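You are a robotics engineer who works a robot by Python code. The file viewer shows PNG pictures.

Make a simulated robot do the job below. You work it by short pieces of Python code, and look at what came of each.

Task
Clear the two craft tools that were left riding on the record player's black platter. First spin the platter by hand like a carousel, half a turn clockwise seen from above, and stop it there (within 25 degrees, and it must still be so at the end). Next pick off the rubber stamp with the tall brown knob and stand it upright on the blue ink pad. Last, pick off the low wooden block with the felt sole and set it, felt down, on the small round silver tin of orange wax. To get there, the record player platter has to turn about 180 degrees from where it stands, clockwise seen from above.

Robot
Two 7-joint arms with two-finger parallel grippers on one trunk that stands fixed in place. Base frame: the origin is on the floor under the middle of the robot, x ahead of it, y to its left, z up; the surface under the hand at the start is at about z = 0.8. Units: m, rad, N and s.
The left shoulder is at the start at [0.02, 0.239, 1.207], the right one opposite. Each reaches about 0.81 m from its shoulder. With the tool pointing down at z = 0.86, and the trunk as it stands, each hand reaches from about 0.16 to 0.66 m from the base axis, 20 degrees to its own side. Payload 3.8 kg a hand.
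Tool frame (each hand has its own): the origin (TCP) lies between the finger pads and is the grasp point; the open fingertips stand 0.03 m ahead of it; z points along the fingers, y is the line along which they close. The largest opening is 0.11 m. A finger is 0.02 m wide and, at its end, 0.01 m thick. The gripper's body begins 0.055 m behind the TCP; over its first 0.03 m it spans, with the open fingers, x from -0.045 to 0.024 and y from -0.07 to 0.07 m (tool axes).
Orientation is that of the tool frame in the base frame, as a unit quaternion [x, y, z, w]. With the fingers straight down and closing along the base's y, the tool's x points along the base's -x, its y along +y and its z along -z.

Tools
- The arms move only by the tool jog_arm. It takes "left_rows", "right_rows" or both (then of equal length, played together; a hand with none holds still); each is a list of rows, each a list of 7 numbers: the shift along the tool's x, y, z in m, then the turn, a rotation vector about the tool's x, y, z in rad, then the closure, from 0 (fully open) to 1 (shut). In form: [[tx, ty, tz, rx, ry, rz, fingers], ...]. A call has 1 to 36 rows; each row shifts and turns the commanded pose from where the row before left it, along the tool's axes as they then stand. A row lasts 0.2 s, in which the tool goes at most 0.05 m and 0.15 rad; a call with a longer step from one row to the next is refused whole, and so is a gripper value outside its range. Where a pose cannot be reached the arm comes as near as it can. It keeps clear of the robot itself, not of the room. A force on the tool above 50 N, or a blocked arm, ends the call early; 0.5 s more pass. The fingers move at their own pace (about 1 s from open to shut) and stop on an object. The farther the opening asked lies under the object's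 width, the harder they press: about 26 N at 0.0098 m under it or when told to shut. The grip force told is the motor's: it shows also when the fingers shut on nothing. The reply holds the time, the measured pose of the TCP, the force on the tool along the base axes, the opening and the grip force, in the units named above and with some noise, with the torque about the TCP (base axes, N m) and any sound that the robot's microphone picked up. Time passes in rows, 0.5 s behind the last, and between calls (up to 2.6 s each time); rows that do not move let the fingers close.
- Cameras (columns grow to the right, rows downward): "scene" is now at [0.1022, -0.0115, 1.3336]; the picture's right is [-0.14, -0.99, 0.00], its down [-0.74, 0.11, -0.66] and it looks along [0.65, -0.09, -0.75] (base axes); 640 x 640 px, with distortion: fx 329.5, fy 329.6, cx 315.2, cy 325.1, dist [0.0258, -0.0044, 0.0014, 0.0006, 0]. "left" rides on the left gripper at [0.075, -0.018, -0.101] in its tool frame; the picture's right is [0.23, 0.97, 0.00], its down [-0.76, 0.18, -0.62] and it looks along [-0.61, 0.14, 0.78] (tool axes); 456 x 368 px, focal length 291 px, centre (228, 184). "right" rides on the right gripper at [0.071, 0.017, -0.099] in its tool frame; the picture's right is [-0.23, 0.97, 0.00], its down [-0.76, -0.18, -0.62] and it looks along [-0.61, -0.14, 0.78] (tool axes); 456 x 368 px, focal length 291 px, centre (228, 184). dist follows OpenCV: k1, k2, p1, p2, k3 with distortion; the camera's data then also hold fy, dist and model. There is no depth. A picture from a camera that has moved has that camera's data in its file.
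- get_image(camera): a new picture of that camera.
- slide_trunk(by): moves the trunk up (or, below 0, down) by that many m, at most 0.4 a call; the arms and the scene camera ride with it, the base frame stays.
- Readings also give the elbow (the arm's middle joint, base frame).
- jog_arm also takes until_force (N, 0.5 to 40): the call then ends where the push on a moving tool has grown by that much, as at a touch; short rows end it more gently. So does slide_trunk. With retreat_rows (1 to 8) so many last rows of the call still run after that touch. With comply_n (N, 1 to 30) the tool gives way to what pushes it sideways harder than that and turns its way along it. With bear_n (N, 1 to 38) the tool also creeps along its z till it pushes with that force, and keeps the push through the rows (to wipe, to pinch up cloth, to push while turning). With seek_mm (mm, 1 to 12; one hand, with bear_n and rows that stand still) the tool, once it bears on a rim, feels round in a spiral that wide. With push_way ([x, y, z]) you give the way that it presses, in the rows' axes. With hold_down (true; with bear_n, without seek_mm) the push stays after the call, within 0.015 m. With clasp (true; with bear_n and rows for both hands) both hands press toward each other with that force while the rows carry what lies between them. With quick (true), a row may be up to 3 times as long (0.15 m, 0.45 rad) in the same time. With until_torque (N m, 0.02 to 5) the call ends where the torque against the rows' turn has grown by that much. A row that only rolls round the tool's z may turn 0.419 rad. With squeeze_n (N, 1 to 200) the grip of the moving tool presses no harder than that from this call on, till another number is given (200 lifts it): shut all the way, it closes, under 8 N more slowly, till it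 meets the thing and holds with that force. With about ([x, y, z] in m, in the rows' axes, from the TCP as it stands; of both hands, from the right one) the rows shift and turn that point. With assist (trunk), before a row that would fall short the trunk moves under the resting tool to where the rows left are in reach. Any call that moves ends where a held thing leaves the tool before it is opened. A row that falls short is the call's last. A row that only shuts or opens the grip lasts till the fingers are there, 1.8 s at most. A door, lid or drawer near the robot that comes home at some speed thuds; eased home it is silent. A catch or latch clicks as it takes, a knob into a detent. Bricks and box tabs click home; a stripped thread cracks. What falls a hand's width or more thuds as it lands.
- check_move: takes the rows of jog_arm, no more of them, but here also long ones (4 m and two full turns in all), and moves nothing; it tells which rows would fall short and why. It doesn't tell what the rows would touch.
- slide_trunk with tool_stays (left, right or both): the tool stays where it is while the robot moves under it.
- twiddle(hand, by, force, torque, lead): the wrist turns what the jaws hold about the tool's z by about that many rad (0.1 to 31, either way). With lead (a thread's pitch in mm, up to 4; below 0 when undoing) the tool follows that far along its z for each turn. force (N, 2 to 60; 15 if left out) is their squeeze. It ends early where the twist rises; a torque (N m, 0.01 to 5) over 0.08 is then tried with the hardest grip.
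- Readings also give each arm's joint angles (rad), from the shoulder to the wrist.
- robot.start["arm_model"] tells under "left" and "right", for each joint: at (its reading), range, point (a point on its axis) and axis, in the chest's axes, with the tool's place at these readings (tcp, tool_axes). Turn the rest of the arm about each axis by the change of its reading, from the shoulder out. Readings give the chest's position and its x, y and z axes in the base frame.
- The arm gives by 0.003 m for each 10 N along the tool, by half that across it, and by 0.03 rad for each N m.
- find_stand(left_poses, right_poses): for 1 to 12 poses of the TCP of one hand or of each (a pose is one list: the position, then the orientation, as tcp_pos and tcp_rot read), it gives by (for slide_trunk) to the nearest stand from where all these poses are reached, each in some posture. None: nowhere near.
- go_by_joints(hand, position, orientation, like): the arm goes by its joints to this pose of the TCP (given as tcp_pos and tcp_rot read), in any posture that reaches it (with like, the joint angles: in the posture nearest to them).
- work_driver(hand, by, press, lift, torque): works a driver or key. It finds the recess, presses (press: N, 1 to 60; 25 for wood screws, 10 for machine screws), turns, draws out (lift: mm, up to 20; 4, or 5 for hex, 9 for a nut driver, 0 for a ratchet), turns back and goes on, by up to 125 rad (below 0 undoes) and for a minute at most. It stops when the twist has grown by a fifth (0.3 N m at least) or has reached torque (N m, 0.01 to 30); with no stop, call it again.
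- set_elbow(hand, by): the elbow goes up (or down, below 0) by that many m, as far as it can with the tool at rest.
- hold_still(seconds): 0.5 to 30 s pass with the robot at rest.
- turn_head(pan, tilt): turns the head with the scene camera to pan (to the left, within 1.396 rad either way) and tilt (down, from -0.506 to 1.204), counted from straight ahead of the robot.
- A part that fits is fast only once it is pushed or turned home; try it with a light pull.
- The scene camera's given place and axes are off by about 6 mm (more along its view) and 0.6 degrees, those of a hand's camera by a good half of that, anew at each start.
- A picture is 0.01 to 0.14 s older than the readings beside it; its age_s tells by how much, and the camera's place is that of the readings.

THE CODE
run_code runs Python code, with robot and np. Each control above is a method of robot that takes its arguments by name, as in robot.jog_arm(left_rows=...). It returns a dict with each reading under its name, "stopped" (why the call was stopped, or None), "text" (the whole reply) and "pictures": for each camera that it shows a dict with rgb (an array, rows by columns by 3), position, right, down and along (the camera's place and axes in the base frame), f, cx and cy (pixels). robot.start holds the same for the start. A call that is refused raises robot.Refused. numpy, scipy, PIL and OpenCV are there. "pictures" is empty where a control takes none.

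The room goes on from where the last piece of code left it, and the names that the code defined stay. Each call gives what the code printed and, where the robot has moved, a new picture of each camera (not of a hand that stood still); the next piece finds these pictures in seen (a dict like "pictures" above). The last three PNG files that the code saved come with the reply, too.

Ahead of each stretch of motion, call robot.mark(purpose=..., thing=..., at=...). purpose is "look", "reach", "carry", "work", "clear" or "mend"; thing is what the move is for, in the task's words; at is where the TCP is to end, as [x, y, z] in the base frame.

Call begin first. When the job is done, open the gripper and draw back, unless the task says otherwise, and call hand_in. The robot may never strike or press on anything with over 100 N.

Request:
begin()

```text
The code runs in /workdir/runs/start0.
time_s: 0.0
left_tcp_pos: [0.4638, 0.1442, 1.1346]
left_tcp_rot: [0.0, 1.0, 0.0, 0.0]
left_wrist_force: [0.1, -0.2, 0.0]
left_torque: [0.0, -0.03, -0.02]
left_gripper_width: 0.1098
left_gripper_force: 0.1
left_joint angles: [1.785, 0.569, -1.51, 1.623, -1.379, 1.735, -2.065]
left_elbow: [0.3006, 0.3874, 1.2686]
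right_tcp_pos: [0.4169, -0.2503, 1.1514]
right_tcp_rot: [0.001, 1.0, 0.0, 0.0]
right_wrist_force: [-0.4, -0.1, -0.3]
right_torque: [-0.02, -0.01, 0.01]
right_gripper_width: 0.1099
right_gripper_force: 0.1
right_joint angles: [1.592, 0.871, -1.176, 1.857, -1.433, 1.96, -2.124]
right_elbow: [0.2481, -0.47, 1.2225]
trunk travel left (down, up): [-0.304, 0.266]
chest position: [0.0001, -0.0012, 1.2076]
chest axes: [[1.0, -0.0004, 0.0], [0.0004, 1.0, 0.0], [0.0, 0.0, 1.0]]
head pan, tilt: [-0.141, 0.852]
at 0 s; pictures: scene, right, left
```

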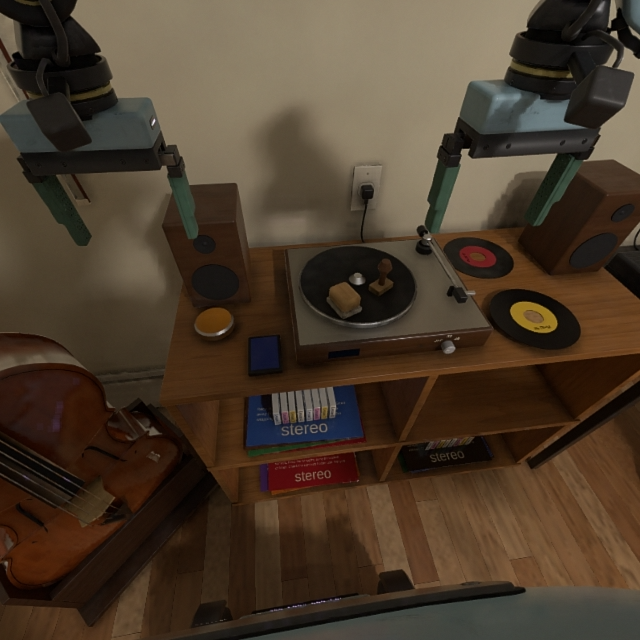

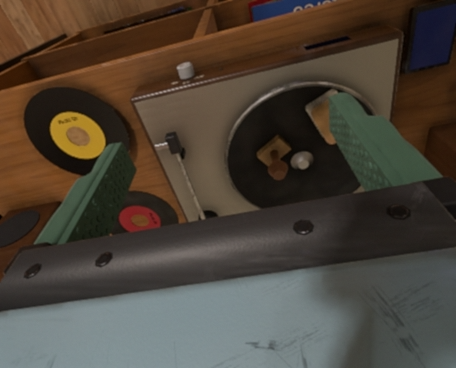

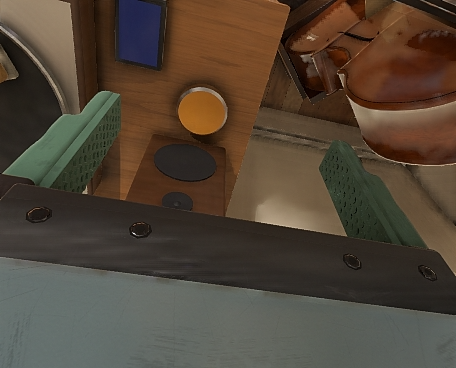

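```python
from PIL import Image
import cv2
P=robot.start['pictures']
for k,v in P.items():
    print(k,{a:(b if a!='rgb' else b.shape) for a,b in v.items()})
print([k for k in robot.start])
print(robot.start['arm_model'])
def crop(p,box,s,name):
    im=Image.fromarray(p['rgb']).crop(box)
    im=im.resize((im.width*s,im.height*s),Image.BICUBIC)
    a=np.array(im).astype(float)
    a=255*(a/255)**0.7
    Image.fromarray(a.astype(np.uint8)).save(name)
crop(P['scene'],(270,210,510,380),5,'a.png')
crop(P['scene'],(170,270,330,400),6,'b.png')
crop(P['right'],(200,60,400,220),5,'c.png')
```

```text
scene {'position': array([ 0.1022, -0.0115,  1.3336]), 'right': array([-0.1405, -0.9901,  0.    ]), 'down': array([-0.7446,  0.1056, -0.6591]), 'along': array([ 0.6525, -0.0926, -0.7521]), 'f': 329.5, 'cx': 315.2, 'cy': 325.1, 'fy': 329.6, 'dist': array([ 0.0258, -0.0044,  0.0014,  0.0006,  0.    ]), 'model': 'radial', 'age_s': 0.017, 'rgb': (640, 640, 3)}
right {'position': array([ 0.3444, -0.2343,  1.2491]), 'right': array([ 0.2272,  0.9738, -0.    ]), 'down': array([ 0.7625, -0.1778,  0.6221]), 'along': array([ 0.6058, -0.1414, -0.7829]), 'f': 290.6, 'cx': 228.0, 'cy': 184.0, 'age_s': 0.032, 'rgb': (368, 456, 3)}
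left {'position': array([0.3896, 0.1258, 1.2354]), 'right': array([-2.281e-01,  9.736e-01,  3.000e-04]), 'down': array([0.7613, 0.1781, 0.6234]), 'along': array([ 0.6069,  0.1425, -0.7818]), 'f': 290.6, 'cx': 228.0, 'cy': 184.0, 'age_s': 0.02, 'rgb': (368, 456, 3)}
['stopped', 'text', 'time_s', 'left_tcp_pos', 'left_tcp_rot', 'left_wrist_force', 'left_torque', 'left_gripper_width', 'left_gripper_force', 'left_joint angles', 'left_elbow', 'right_tcp_pos', 'right_tcp_rot', 'right_wrist_force', 'right_torque', 'right_gripper_width', 'right_gripper_force', 'right_joint angles', 'right_elbow', 'trunk travel left (down, up)', 'chest position', 'chest axes', 'head pan, tilt', 'pictures', 'arm_model']
{'left': {'at': [1.78495, 0.56898, -1.51023, 1.62385, -1.37951, 1.73503, -2.06455], 'range': [[-1.15192, 2.96706], [-0.40143, 2.56563], [-2.56563, 2.56563], [0.03491, 2.51327], [-2.86234, 2.86234], [-2.00713, 2.00713], [-3.00197, 3.00197]], 'point': [[0.02, 0.1698, 0.0], [0.02, 0.2388, 0.0], [0.0996, 0.2909, 0.0173], [0.3006, 0.3876, 0.0628], [0.3703, 0.3196, 0.084], [0.465, 0.1438, 0.1171], [0.4651, 0.1438, 0.0621]], 'axis': [[0.0, -1.0, 0.0], [-0.2125, 0.0, 0.9772], [-0.8232, -0.5388, -0.179], [0.2439, -0.051, -0.9684], [-0.4683, 0.8683, -0.1637], [0.8801, 0.4747, 0.0004], [-0.0004, -0.0001, 1.0]], 'slides': [False, False, False, False, False, False, False], 'tcp': [0.4651, 0.1439, -0.0729], 'tool_axes': [[-1.0, -0.0009, -0.0004], [-0.0009, 1.0, 0.0001], [0.0004, 0.0001, -1.0]]}, 'right': {'at': [1.59209, 0.87127, -1.17565, 1.8579, -1.43292, 1.96018, -2.12389], 'range': [[-1.15192, 2.96706], [-0.40143, 2.56563], [-2.56563, 2.56563], [0.03491, 2.51327], [-2.86234, 2.86234], [-2.00713, 2.00713], [-3.00197, 3.00197]], 'point': [[0.02, -0.1698, 0.0], [0.02, -0.2388, 0.0], [0.0823, -0.3128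, 0.0013], [0.2482, -0.4679, 0.0162], [0.3187, -0.4097, 0.0561], [0.4172, -0.2506, 0.1329], [0.4172, -0.2505, 0.0779]], 'axis': [[0.0, -1.0, 0.0], [0.0212, 0.0, -0.9998], [0.6437, -0.7651, 0.0137], [-0.314, -0.2479, 0.9165], [0.487, 0.7866, 0.3796], [-0.8504, 0.5261, 0.0009], [-0.0008, 0.0004, -1.0]], 'slides': [False, False, False, False, False, False, False], 'tcp': [0.4171, -0.2505, -0.0571], 'tool_axes': [[-1.0, 0.0009, 0.0008], [0.0009, 1.0, 0.0004], [-0.0008, 0.0004, -1.0]]}}
at 0 s; pictures: a.png, b.png, c.png
```

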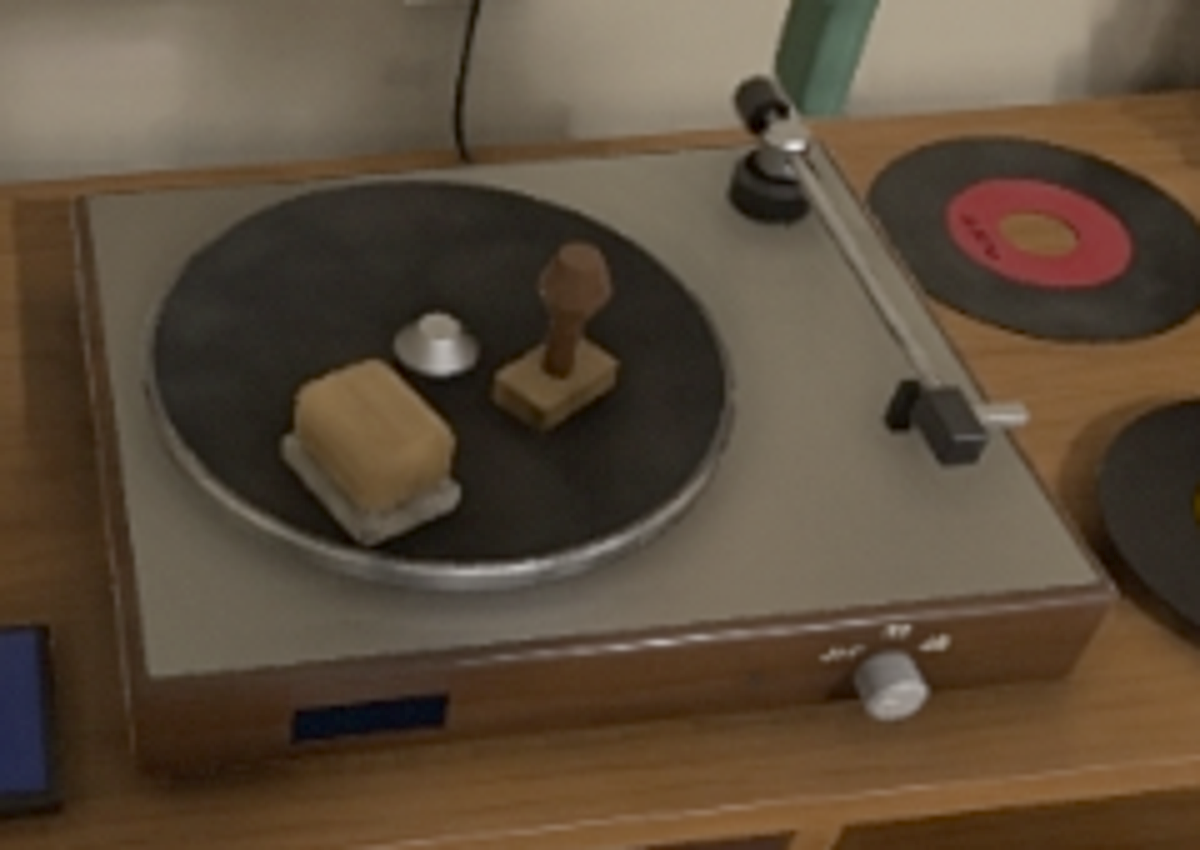

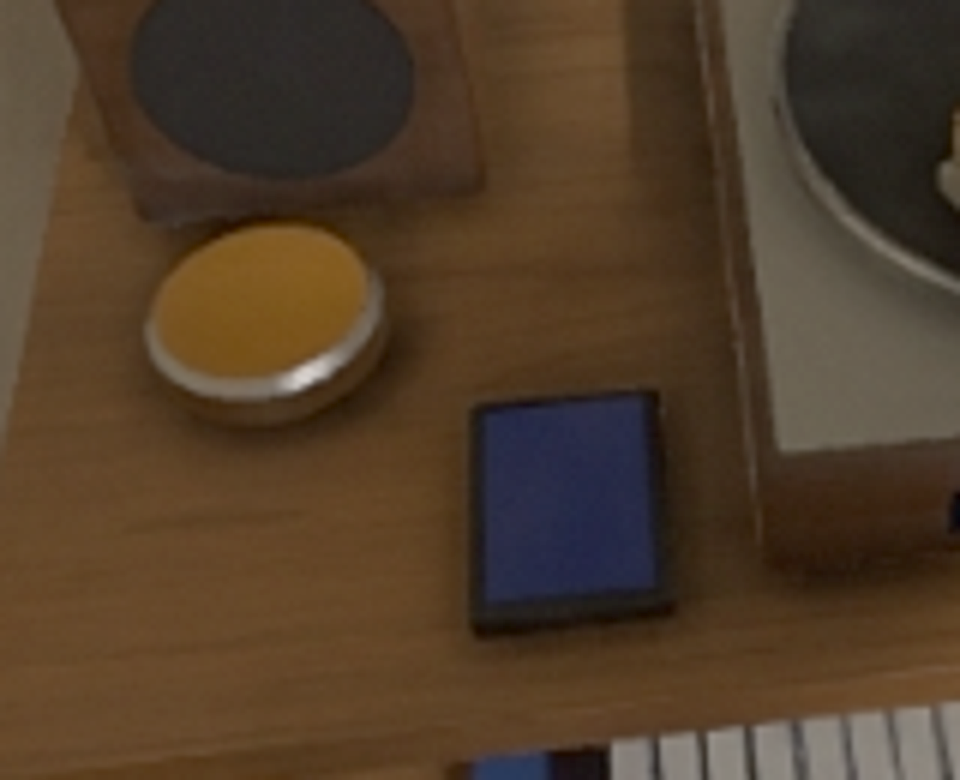

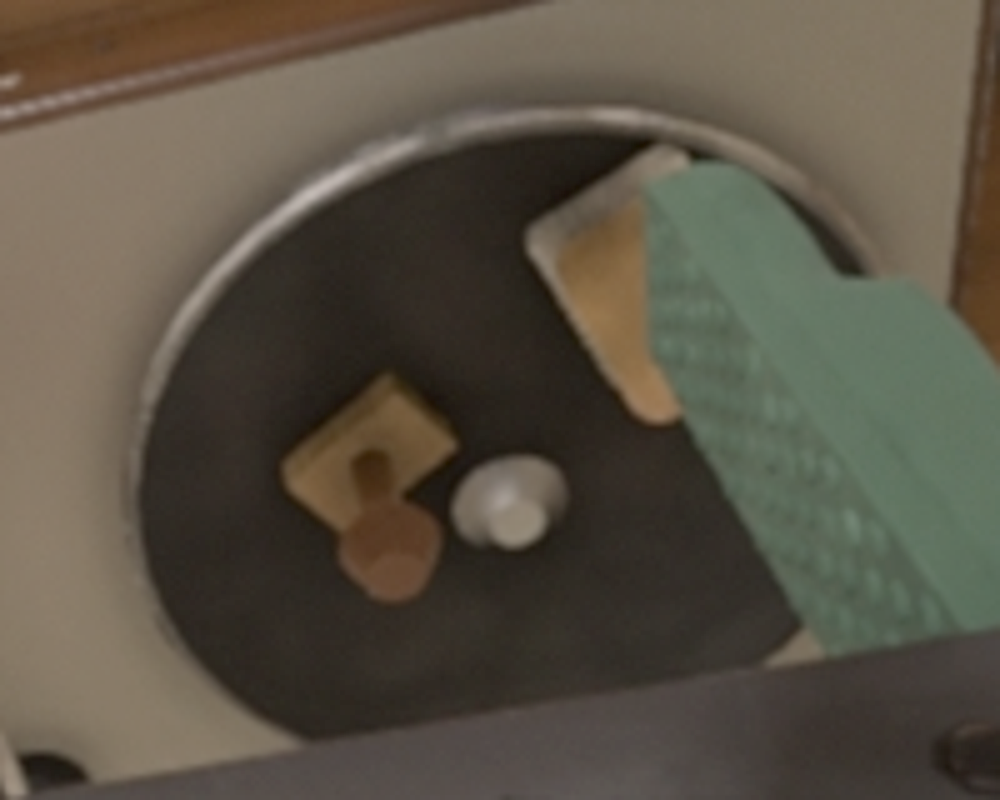

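```python
from scipy.spatial.transform import Rotation as Rot
from scipy.optimize import least_squares
np.set_printoptions(precision=4,suppress=True,linewidth=150)
def Kof(p): return np.array([[p['f'],0,p['cx']],[0,p.get('fy',p['f']),p['cy']],[0,0,1]])
def ray(p,uv):
    d=p.get('dist',None)
    xy=cv2.undistortPoints(np.array([[uv]],float),Kof(p),None if d is None else np.array(d,float))[0,0]
    v=xy[0]*p['right']+xy[1]*p['down']+p['along']
    return np.array(p['position']),v/np.linalg.norm(v)
def proj(p,X):
    X=np.atleast_2d(X)-p['position']
    c=np.stack([X@p['right'],X@p['down'],X@p['along']],1)
    d=p.get('dist',None)
    uv,_=cv2.projectPoints(c,np.zeros(3),np.zeros(3),Kof(p),np.zeros(5) if d is None else np.array(d,float))
    return uv[:,0]
def onz(p,uv,z):
    o,v=ray(p,uv); return o+v*(z-o[2])/v[2]
def tri(*obs):
    A=np.zeros((3,3));b=np.zeros(3)
    rs=[ray(p,uv) for p,uv in obs]
    for o,v in rs:
        M=np.eye(3)-np.outer(v,v);A+=M;b+=M@o
    X=np.linalg.solve(A,b)
    return X,[round(float(np.linalg.norm(np.cross(X-o,v))),4) for o,v in rs]
S,Rr,L=P['scene'],P['right'],P['left']
a=lambda x,y:(270+x/5-.5,210+y/5-.5)
b=lambda x,y:(170+x/6-.5,270+y/6-.5)
c=lambda x,y:(200+x/5-.5,60+y/5-.5)
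print('spindle top',tri((S,a(438,324)),(Rr,c(516,523))))
print('knob top',tri((S,a(579,256)),(Rr,c(396,575))))
print('stamp near corner top',tri((S,a(546,408)),(Rr,c(392,388))))
print('stamp left corner top',tri((S,a(496,376)),(Rr,c(459,445))))
print('stamp right corner top',tri((S,a(620,364)),(Rr,c(283,478))))
print('felt right corner',tri((S,a(461,490)),(Rr,c(527,240))))
print('felt near corner',tri((S,a(368,541)),(Rr,c(668,143))))
print('deck front right',tri((S,a(1100,581)),(Rr,(134,101))))
print('deck front left',tri((S,a(148,677)),(Rr,(399,39))))
print('tin',tri((S,b(261,300)),(L,(202.5,112))))
print('pad far left',tri((S,b(482,410)),(L,(158,66))))
print('pad far right',tri((S,b(645,397)),(L,(118,58))))
crop(L,(90,0,250,150),6,'a.png')
crop(Rr,(330,0,456,110),8,'b.png')
crop(L,(0,0,130,190),5,'c.png')
```

```text
spindle top (array([ 0.6244, -0.1775,  0.8764]), [0.0035, 0.0035])
knob top (array([ 0.5905, -0.2193,  0.9343]), [0.0027, 0.0027])
stamp near corner top (array([ 0.5675, -0.2092,  0.8767]), [0.0033, 0.0033])
stamp left corner top (array([ 0.5897, -0.1931,  0.8774]), [0.002, 0.002])
stamp right corner top (array([ 0.5896, -0.2459,  0.8772]), [0.0023, 0.0023])
felt right corner (array([ 0.5336, -0.1668,  0.87  ]), [0.0032, 0.0032])
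felt near corner (array([ 0.5173, -0.1269,  0.864 ]), [0.0033, 0.0033])
deck front right (array([ 0.4745, -0.4041,  0.8493]), [0.0013, 0.0013])
deck front left (array([ 0.4815, -0.037 ,  0.8404]), [0.0035, 0.0035])
tin (array([0.5759, 0.1308, 0.838 ]), [0.0005, 0.0005])
pad far left (array([0.5308, 0.0598, 0.8218]), [0.0004, 0.0004])
pad far right (array([0.534 , 0.0053, 0.8162]), [0.0004, 0.0004])
at 0 s; pictures: a.png, b.png, c.png
```

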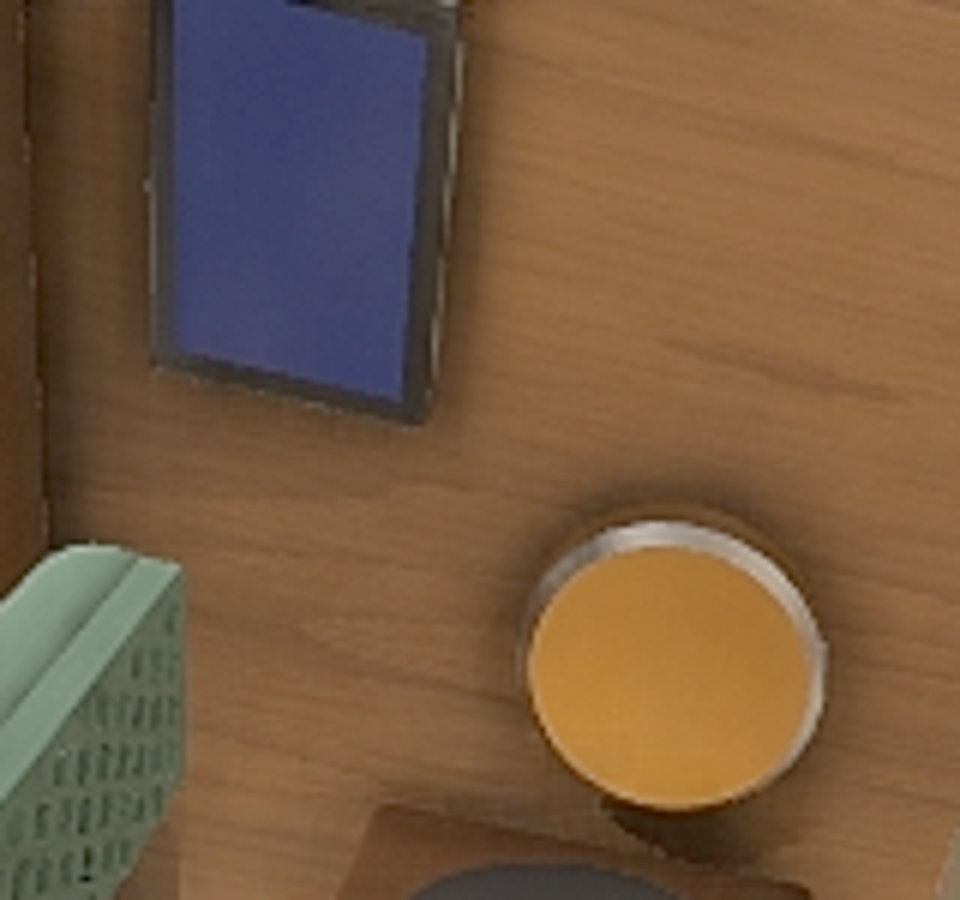

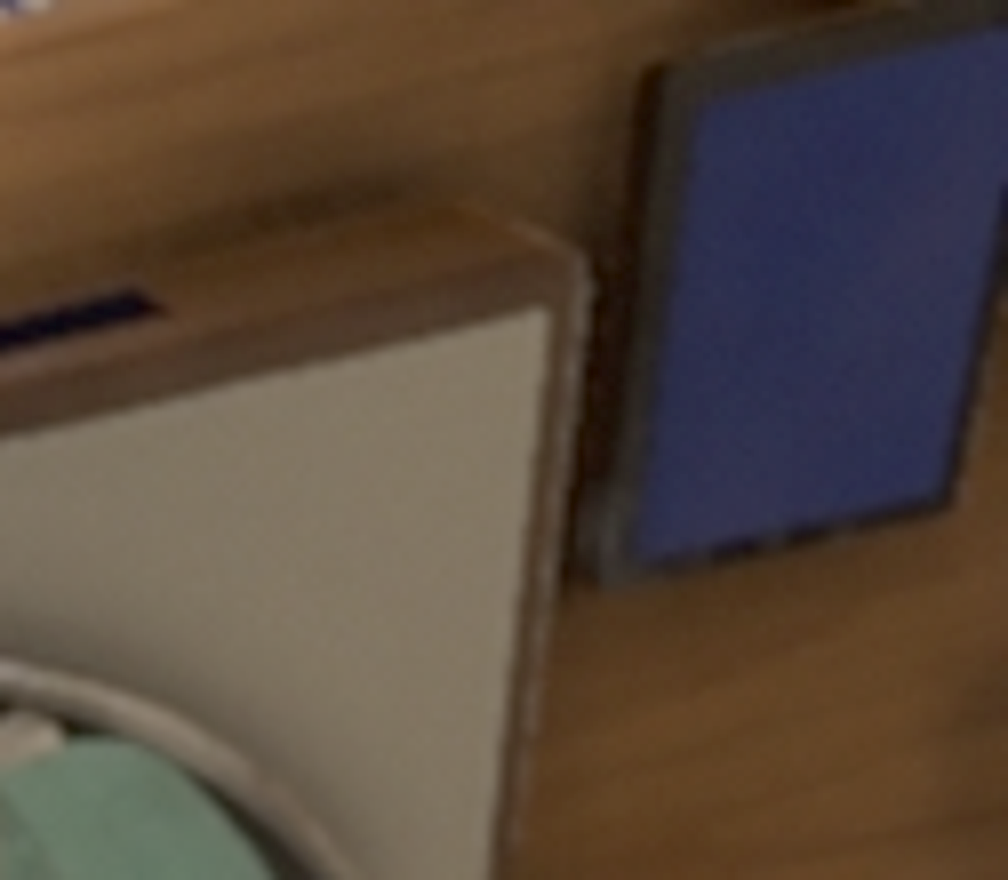

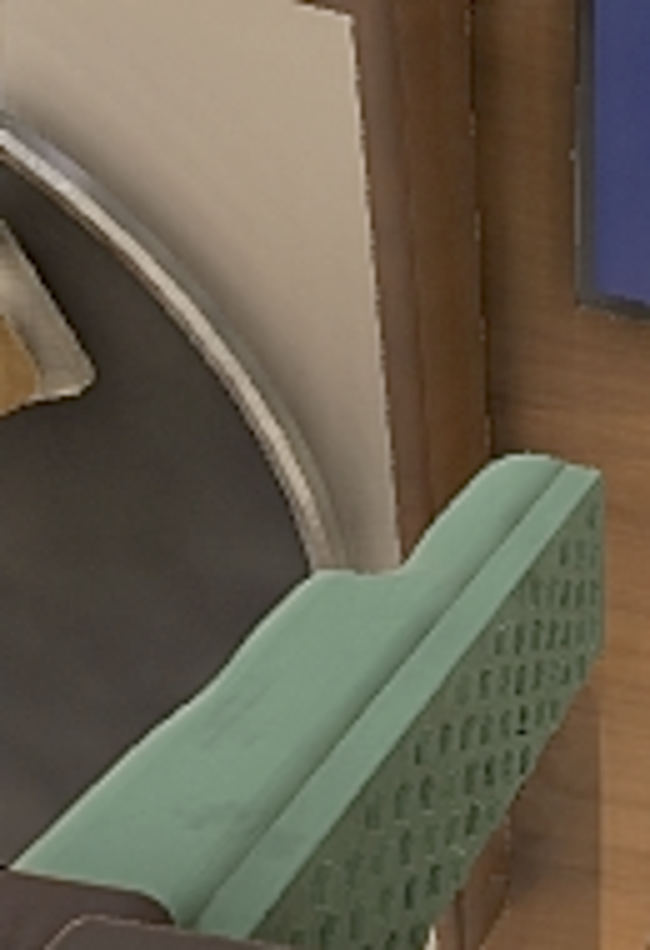

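```python
def avg(cam,n=6):
    ps=[robot.get_image(camera=cam)['pictures'][cam] for i in range(n)]
    p=dict(ps[-1]); p['rgb']=np.mean([q['rgb'].astype(float) for q in ps],0).round().astype(np.uint8)
    for k in ['position','right','down','along']: p[k]=np.mean([q[k] for q in ps],0)
    return p
S0,R0,L0=avg('scene'),avg('right'),avg('left')
for p in (S0,R0,L0): print(p['position'],p['along'])
crop(S0,(400,0,640,260),4,'a.png')
crop(S0,(0,0,270,320),4,'b.png')
crop(S0,(295,235,425,340),9,'c.png')
```

```text
[ 0.1022 -0.0115  1.3336] [ 0.6525 -0.0926 -0.7521]
[ 0.3444 -0.2343  1.2491] [ 0.6058 -0.1414 -0.7829]
[0.3896 0.1258 1.2354] [ 0.6069  0.1425 -0.7818]
at 0 s; pictures: a.png, b.png, c.png
```

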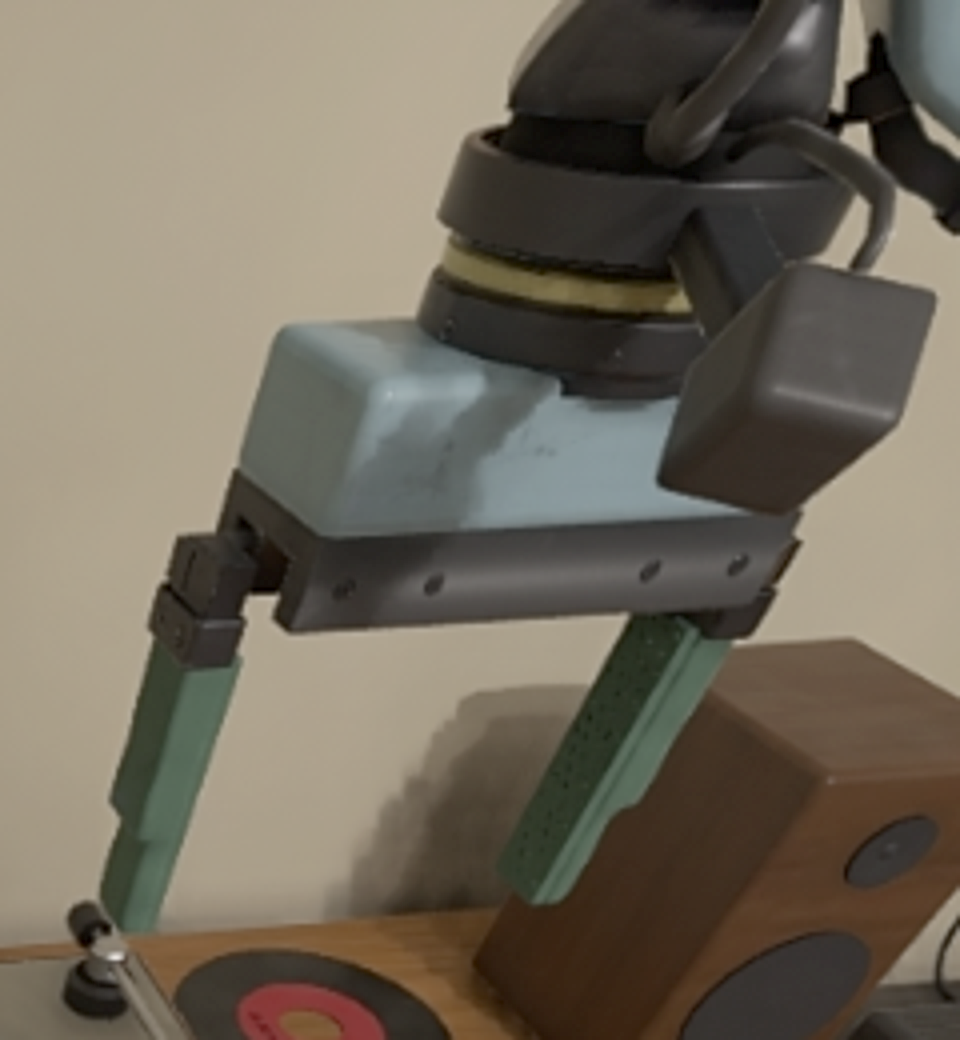

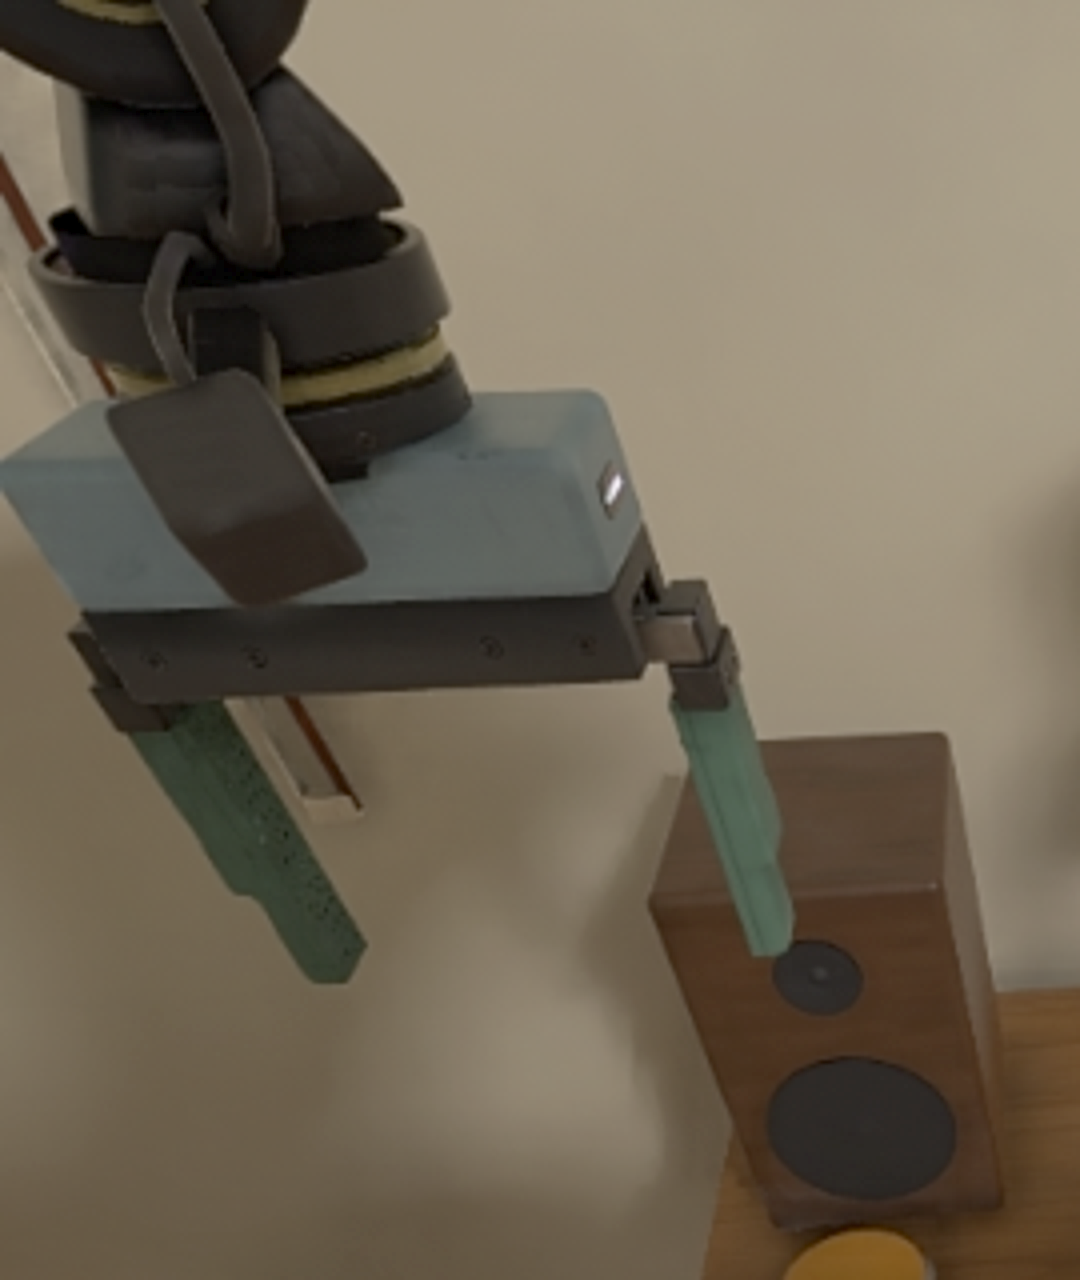

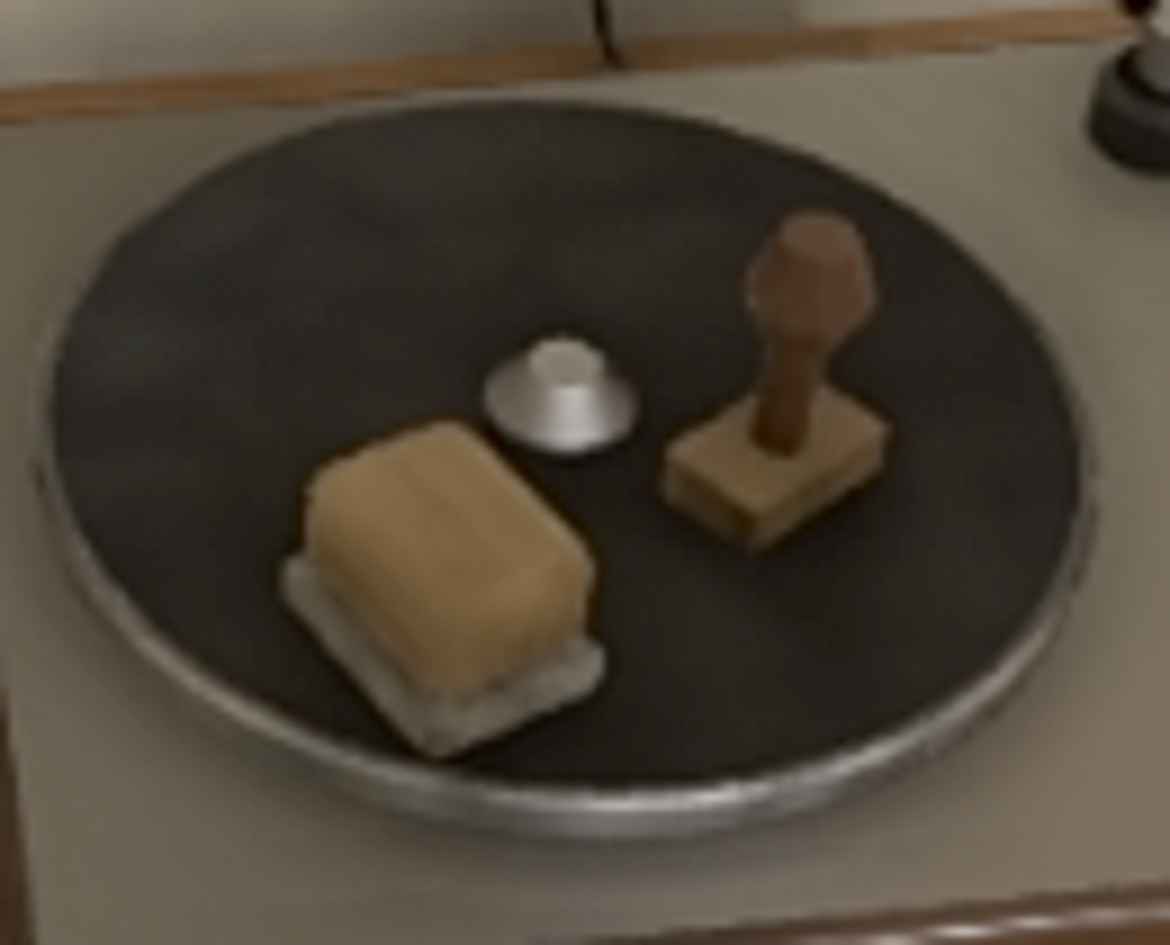

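```python
from scipy.ndimage import map_coordinates, gaussian_filter
def cz(x0,y0,s): return lambda x,y:(x0+x/s,y0+y/s)
a=cz(270,210,5);b=cz(170,270,6);c=cz(200,60,5);la=cz(90,0,6);rb=cz(330,0,8);lc=cz(0,0,5);s9=cz(295,235,9);s4=cz(0,0,4)
pts={
'spindle':dict(S=s9(566,362),R=c(516,523)),
'knob':dict(S=s9(821,236),R=c(396,575)),
'st_near':dict(S=s9(757,515),R=c(392,388)),
'st_left':dict(S=s9(666,450),R=c(459,445)),
'st_right':dict(S=s9(890,428),R=c(283,478)),
'felt_r':dict(S=s9(606,655),R=c(527,243)),
'felt_l':dict(S=s9(279,568),L=lc(93,388)),
'deckFL':dict(S=a(148,677),R=rb(550,305),L=lc(352,17)),
'deckFR':dict(S=a(1100,581),R=(134.5,101.5)),
'tin':dict(S=b(261,300),L=la(670,677)),
'padFL':dict(S=b(482,410),L=la(402,402),R=rb(945,492)),
'padFR':dict(S=b(645,397),L=la(175,348),R=rb(632,562)),
'padNR':dict(S=b(657,592),R=rb(698,105)),
'padNL':dict(S=b(487,604),L=la(426,38)),
'spkR':dict(S=b(484,188),L=la(378,806)),
'tweeter':dict(S=s4(818,977),L=(177.5,202.5)),
}
cams={'S':S0,'R':R0,'L':L0}
def edge_pts(p,C,r,angs,w=0.012,thr=None):
    g=gaussian_filter(p['rgb'].astype(float).mean(2),0.5);out=[]
    for t in angs:
        d=np.array([np.cos(t),np.sin(t),0]);rs=np.linspace(r-w,r+w,81)
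        uv=proj(p,C+rs[:,None]*d)
        if uv.min()<2 or uv[:,0].max()>g.shape[1]-2 or uv[:,1].max()>g.shape[0]-2: continue
        col=np.array([map_coordinates(p['rgb'][...,k].astype(float),[uv[:,1]-.5,uv[:,0]-.5],order=1) for k in range(3)])
        if (col[1]-col[0]).max()>8 or (col[0]-col[2])[:15].max()>18: continue
        v=map_coordinates(g,[uv[:,1]-.5,uv[:,0]-.5],order=1)
        base=v[:10].mean()
        if base>55 or v.max()-base<25: continue
        th=base+min(0.5*(v.max()-base),30)
        i=np.argmax(v>th)
        out.append(uv[i])
    return np.array(out)
C0=np.array([0.622,-0.176,0.862])
E={k:edge_pts(p,C0,0.122,np.radians(np.arange(0,360,5)),w=0.016) for k,p in cams.items()}
print({k:len(v) for k,v in E.items()})
def adj(p,d):
    q=dict(p);M=Rot.from_rotvec(d[3:]).as_matrix()
    q['position']=p['position']+d[:3]
    for k in ['right','down','along']: q[k]=M@p[k]
    return q
names=list(pts)
X0=np.array([tri(*[(cams[k],uv) for k,uv in pts[n].items()])[0] for n in names])
def res(x):
    cs={k:adj(cams[k],x[6*i:6*i+6]) for i,k in enumerate('SRL')};r=[]
    for i,k in enumerate('SRL'):
        f=1 if k=='S' else .55
        r+=list(x[6*i:6*i+3]/(0.004*f))+list(x[6*i+3:6*i+6]/(0.007*f))
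    cc=x[18:22];X=x[22:].reshape(-1,3)
    for n,Xi in zip(names,X):
        for k,uv in pts[n].items(): r+=list((proj(cs[k],Xi)[0]-uv)/0.6)
    for k in E:
        for uv in E[k]: r.append((np.linalg.norm(onz(cs[k],uv,cc[2])[:2]-cc[:2])-cc[3])/0.002)
    D=dict(zip(names,X))
    for u,v in [('padFL','padFR'),('padFL','padNR'),('padFL','padNL'),('deckFL','deckFR'),('st_near','st_left'),('st_near','st_right'),('felt_r','felt_l')]: r.append((D[u][2]-D[v][2])/0.0005)
    return np.array(r)
sol=least_squares(res,np.r_[np.zeros(18),C0,0.122,X0.ravel()],loss='soft_l1',x_scale=0.01)
x=sol.x;print(x[:18].reshape(3,6),x[18:22],sol.cost)
cov=np.linalg.inv(sol.jac.T@sol.jac);print(np.sqrt(np.diag(cov))[18:22])
D=dict(zip(names,x[22:].reshape(-1,3)))
for n in D: print(n,D[n])
cs={k:adj(cams[k],x[6*i:6*i+6]) for i,k in enumerate('SRL')}
for k in E: print(k,np.round([1000*(np.linalg.norm(onz(cs[k],uv,x[20])[:2]-x[18:20])-x[21]) for uv in E[k]],1))
```

```text
{'S': 68, 'R': 34, 'L': 10}
[[ 0.0031 -0.0047 -0.0112 -0.0055 -0.0001  0.0114]
 [-0.0016  0.      0.0027  0.0009  0.0012 -0.0014]
 [ 0.0006  0.001  -0.0006  0.002  -0.0006 -0.0002]] [ 0.6263 -0.1773  0.8569  0.1224] 22.714487883191424
[0.004  0.0025 0.0051 0.0014]
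spindle [ 0.6268 -0.1775  0.8695]
knob [ 0.594  -0.2198  0.9272]
st_near [ 0.5692 -0.2095  0.87  ]
st_left [ 0.5932 -0.1928  0.87  ]
st_right [ 0.5932 -0.2466  0.87  ]
felt_r [ 0.5343 -0.1669  0.8658]
felt_l [ 0.5703 -0.1005  0.8658]
deckFL [ 0.4767 -0.039   0.8421]
deckFR [ 0.4774 -0.4066  0.8422]
tin [0.591  0.1322 0.8103]
padFL [0.5412 0.0573 0.7976]
padFR [0.5412 0.0027 0.7975]
padNR [0.4631 0.0023 0.7975]
padNL [0.4634 0.0559 0.7976]
spkR [0.6586 0.0579 0.7901]
tweeter [0.655  0.1214 0.9524]
S [-0.4 -0.7 -0.6  0.4  0.2  0.5  0.4  0.4 -0.4  0.8  0.9 -0.2 -0.1 -0.   0.1 -0.2  0.4 -0.3  0.2  0.3  0.3 -0.4 -0.4 -0.1  0.7  0.6  1.2  0.6  0.8
  0.9  0.9  0.9 -0.  -0.2  0.1 -0.1  0.8  0.5  0.2  0.3  0.8  0.4  0.4  0.5  0.5  3.6  2.8  2.4  0.1  0.9  0.9  0.5  0.1  0.5  0.6 -0.2 -0.5 -0.
  0.   0.  -0.6 -1.2  0.6  0.5 -0.  -0.1 -0.5 -0.9]
R [ 1.7 -0.3 -0.4 -0.2 -0.  -1.  -0.4 -1.1 -1.3 -1.1 -0.9 -0.7 -0.5 -1.1 -0.9 -1.5 -1.7 -1.  -1.2 -0.1  0.5 -0.8 -0.5 -0.6  0.6  0.9  0.5  0.1  0.5
  0.9  0.6  0.7 -1.7 -8.9]
L [-1.3 -0.4 -1.1 -1.  -0.5 -0.8 -0.3  0.6 -0.2  0.3]
at 0 s; pictures: none, as the robot has not moved
```

```python
st=robot.start
def pose(r,h='right'): return np.array(r[h+'_tcp_pos']),Rot.from_quat(r[h+'_tcp_rot'])
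r4=cz(400,0,4)
for h,pt,uv in [('right',(-.01,-.055,.03),r4(498,868)),('right',(.01,-.055,.03),r4(530,903)),('left',(-.01,.055,.03),s4(366,945)),('left',(.01,.055,.03),s4(345,982)),('left',(.01,-.055,.03),s4(753,955))]:
    p,R=pose(st,h);X=p+R.apply(pt)
    print(h,pt,uv,proj(S0,X),proj(cs['S'],X))
for h,k in (('right','R'),('left','L')):
    p,R=pose(st,h)
    for pt in [(.01,.055,.03),(-.01,.055,.03),(.01,-.055,.03),(-.01,-.055,.03)]:
        print(h,pt,proj(cams[k],p+R.apply(pt)),proj(cs[k],p+R.apply(pt)))
crop(R0,(60,70,400,220),4,'a.png');crop(L0,(60,70,400,220),4,'b.png')
def onx(p,uv,x):
    o,v=ray(p,uv);return o+v*(x-o[0])/v[0]
print('speaker top',onx(cs['S'],s4(938,888),0.657),onx(cs['S'],s4(651,900),0.657))
print('headshell',tri((cs['S'],a(962,432)),(cs['R'],(171,137))),'pivot',onz(cs['S'],a(770,197),0.842))
print('back edge',onz(cs['S'],a(300,168),0.787))
def ori(head,tilt):
    # camera on the upper/far side
    return Rot.from_euler('z',head,degrees=True)*Rot.from_euler('y',-tilt,degrees=True)*Rot.from_euler('x',180,degrees=True)
print(ori(0,30).as_matrix())
```

```text
right (-0.01, -0.055, 0.03) (524.5, 217.0) [[520.3875 214.2167]] [[525.5762 209.7659]]
right (0.01, -0.055, 0.03) (532.5, 225.75) [[529.8337 223.2931]] [[535.3135 218.9855]]
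left (-0.01, 0.055, 0.03) (91.5, 236.25) [[ 95.5765 238.1077]] [[ 88.381  229.4348]]
left (0.01, 0.055, 0.03) (86.25, 245.5) [[ 90.4816 248.0953]] [[ 82.6769 239.404 ]]
left (0.01, -0.055, 0.03) (188.25, 238.75) [[189.5086 240.6479]] [[184.6324 233.12  ]]
right (0.01, 0.055, 0.03) [[342.6318  99.1833]] [[340.7545 100.4267]]
right (-0.01, 0.055, 0.03) [[342.0757 136.9789]] [[340.4368 137.3367]]
right (0.01, -0.055, 0.03) [[119.9748 146.1543]] [[122.957  146.6578]]
right (-0.01, -0.055, 0.03) [[136.3482 176.7455]] [[138.8318 176.642 ]]
left (0.01, 0.055, 0.03) [[336.7801 146.4633]] [[335.3685 145.3276]]
left (-0.01, 0.055, 0.03) [[320.6277 176.2539]] [[319.2329 175.354 ]]
left (0.01, -0.055, 0.03) [[120.4898 100.2779]] [[117.3507  98.9257]]
left (-0.01, -0.055, 0.03) [[120.3497 137.0047]] [[117.482  136.0158]]
speaker top [0.657  0.0582 0.9938] [0.657  0.1828 0.9965]
headshell (array([ 0.5271, -0.361 ,  0.8801]), [0.0012, 0.0012]) pivot [ 0.7329 -0.3668  0.842 ]
back edge [ 0.8627 -0.159   0.787 ]
[[ 0.866 -0.     0.5  ]
 [ 0.    -1.    -0.   ]
 [ 0.5    0.    -0.866]]
at 0 s; pictures: a.png, b.png
```

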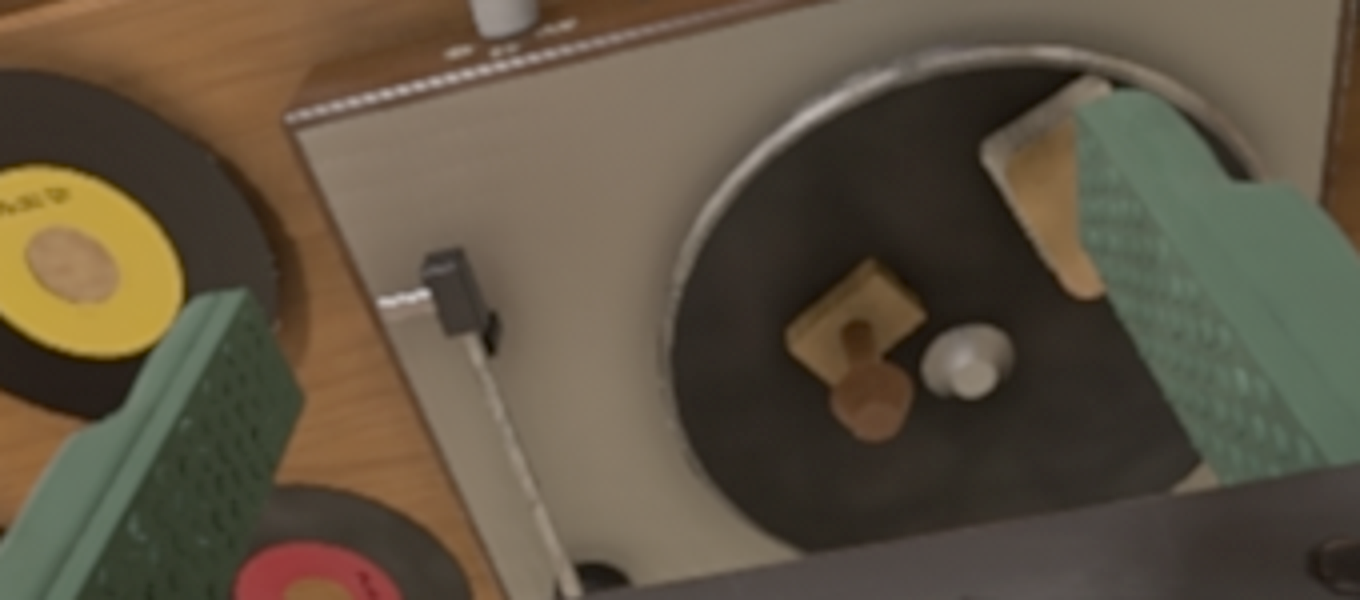

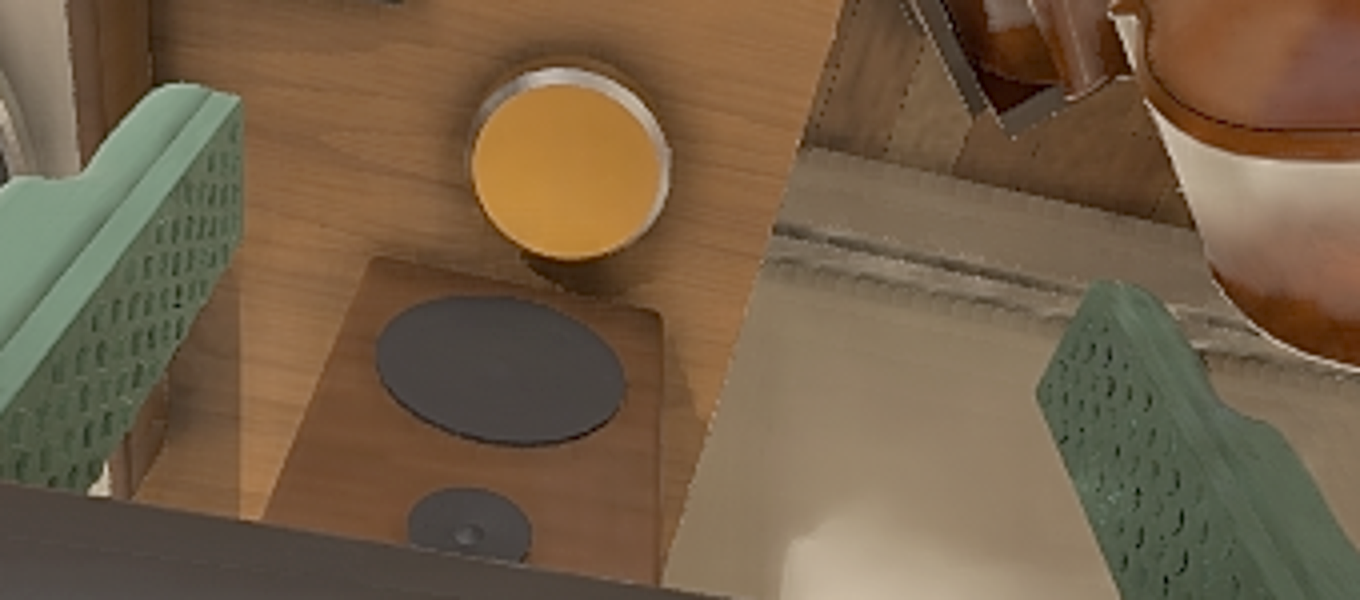

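```python
h4=cz(60,70,4)
fing=[('S','right',(-1,-1),r4(498,868)),('S','right',(1,-1),r4(530,903)),('S','left',(-1,1),s4(366,945)),('S','left',(1,1),s4(345,982)),('S','left',(1,-1),s4(753,955)),
('R','right',(1,1),h4(1075,106)),('R','right',(-1,1),h4(1080,238)),('R','right',(1,-1),h4(246,288)),('R','right',(-1,-1),h4(304,400)),
('L','left',(1,-1),h4(242,96)),('L','left',(-1,-1),h4(243,238)),('L','left',(1,1),h4(1096,284)),('L','left',(-1,1),h4(1035,394))]
def axes(p): return np.stack([p['right'],p['down'],p['along']],1)
def adjc(p,d):
    A=axes(p);return adj(p,np.r_[A@d[:3],A@d[3:]])
def res2(x):
    cs={k:adjc(cams[k],x[6*i:6*i+6]) for i,k in enumerate('SRL')};r=[]
    for i,k in enumerate('SRL'):
        f=1 if k=='S' else .6
        r+=list(x[6*i:6*i+3]/(np.array([.004,.004,.008])*f))+list(x[6*i+3:6*i+6]/(0.007*f))
    cc=x[18:22];fg=x[22:25];X=x[25:].reshape(-1,3)
    r+=list((fg-[.01,.055,.03])/[.001,.0005,.002])
    for k,h,(sx,sy),uv in fing:
        p,R=pose(st,h);r+=list((proj(cs[k],p+R.apply(fg*[sx,sy,1]))[0]-uv)/1.0)
    for n,Xi in zip(names,X):
        for k,uv in pts[n].items(): r+=list((proj(cs[k],Xi)[0]-uv)/0.6)
    for k in E:
        for uv in E[k]: r.append((np.linalg.norm(onz(cs[k],uv,cc[2])[:2]-cc[:2])-cc[3])/0.002)
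    D=dict(zip(names,X))
    for u,v in [('padFL','padFR'),('padFL','padNR'),('padFL','padNL'),('deckFL','deckFR'),('st_near','st_left'),('st_near','st_right'),('felt_r','felt_l')]: r.append((D[u][2]-D[v][2])/0.0005)
    return np.array(r)
sol=least_squares(res2,np.r_[np.zeros(18),x[18:22],.01,.055,.03,x[22:]],loss='soft_l1',f_scale=2,x_scale=0.01)
x2=sol.x;print(x2[:18].reshape(3,6),x2[18:22],x2[22:25],sol.cost)
cov=np.linalg.inv(sol.jac.T@sol.jac);print(np.sqrt(np.diag(cov))[18:22])
print(res2(x2)[21:21+26].reshape(-1,2).T)
D=dict(zip(names,x2[25:].reshape(-1,3)))
for n in D: print(n,D[n])
dS,dR,dL=x2[:18].reshape(3,6)
cs={k:adjc(cams[k],x2[6*i:6*i+6]) for i,k in enumerate('SRL')}
zf=D['felt_r'][2]
print('felt near',onz(cs['S'],s9(437,738),zf),onz(cs['R'],c(668,148),zf))
```

```text
[[ 0.0025  0.0003  0.0086  0.001  -0.0026 -0.0118]
 [ 0.0033  0.0027 -0.0077  0.0006 -0.0029  0.0028]
 [ 0.0007  0.002  -0.0006 -0.0017 -0.0007  0.    ]] [ 0.6242 -0.1752  0.865   0.1216] [0.0095 0.0553 0.0328] 30.48977056774283
[0.0021 0.001  0.0031 0.0006]
[[ 0.1188  1.1922  0.221   0.2623 -0.6558  0.491  -0.1026  0.0795  0.1835  0.2528 -0.1139 -0.2328  0.1619]
 [-0.4114 -0.3352 -0.1148  0.1674  0.4698  0.1948  0.9346 -0.2456 -0.6864  0.5559 -0.3314 -0.4403  0.2154]]
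spindle [ 0.6247 -0.1754  0.8775]
knob [ 0.592  -0.2173  0.935 ]
st_near [ 0.5676 -0.207   0.8779]
st_left [ 0.5914 -0.1905  0.878 ]
st_right [ 0.5914 -0.2439  0.8779]
felt_r [ 0.5331 -0.1647  0.8735]
felt_l [ 0.5688 -0.0986  0.8735]
deckFL [ 0.4762 -0.0376  0.8501]
deckFR [ 0.4761 -0.4027  0.8502]
tin [0.5884 0.1313 0.8201]
padFL [0.5401 0.0575 0.8061]
padFR [0.5401 0.0035 0.806 ]
padNR [0.4626 0.0033 0.8059]
padNL [0.4632 0.0561 0.8061]
spkR [0.6553 0.058  0.7998]
tweeter [0.6497 0.1207 0.9616]
felt near [ 0.5151 -0.1244  0.8735] [ 0.5141 -0.1262  0.8735]
at 0 s; pictures: none, as the robot has not moved
```

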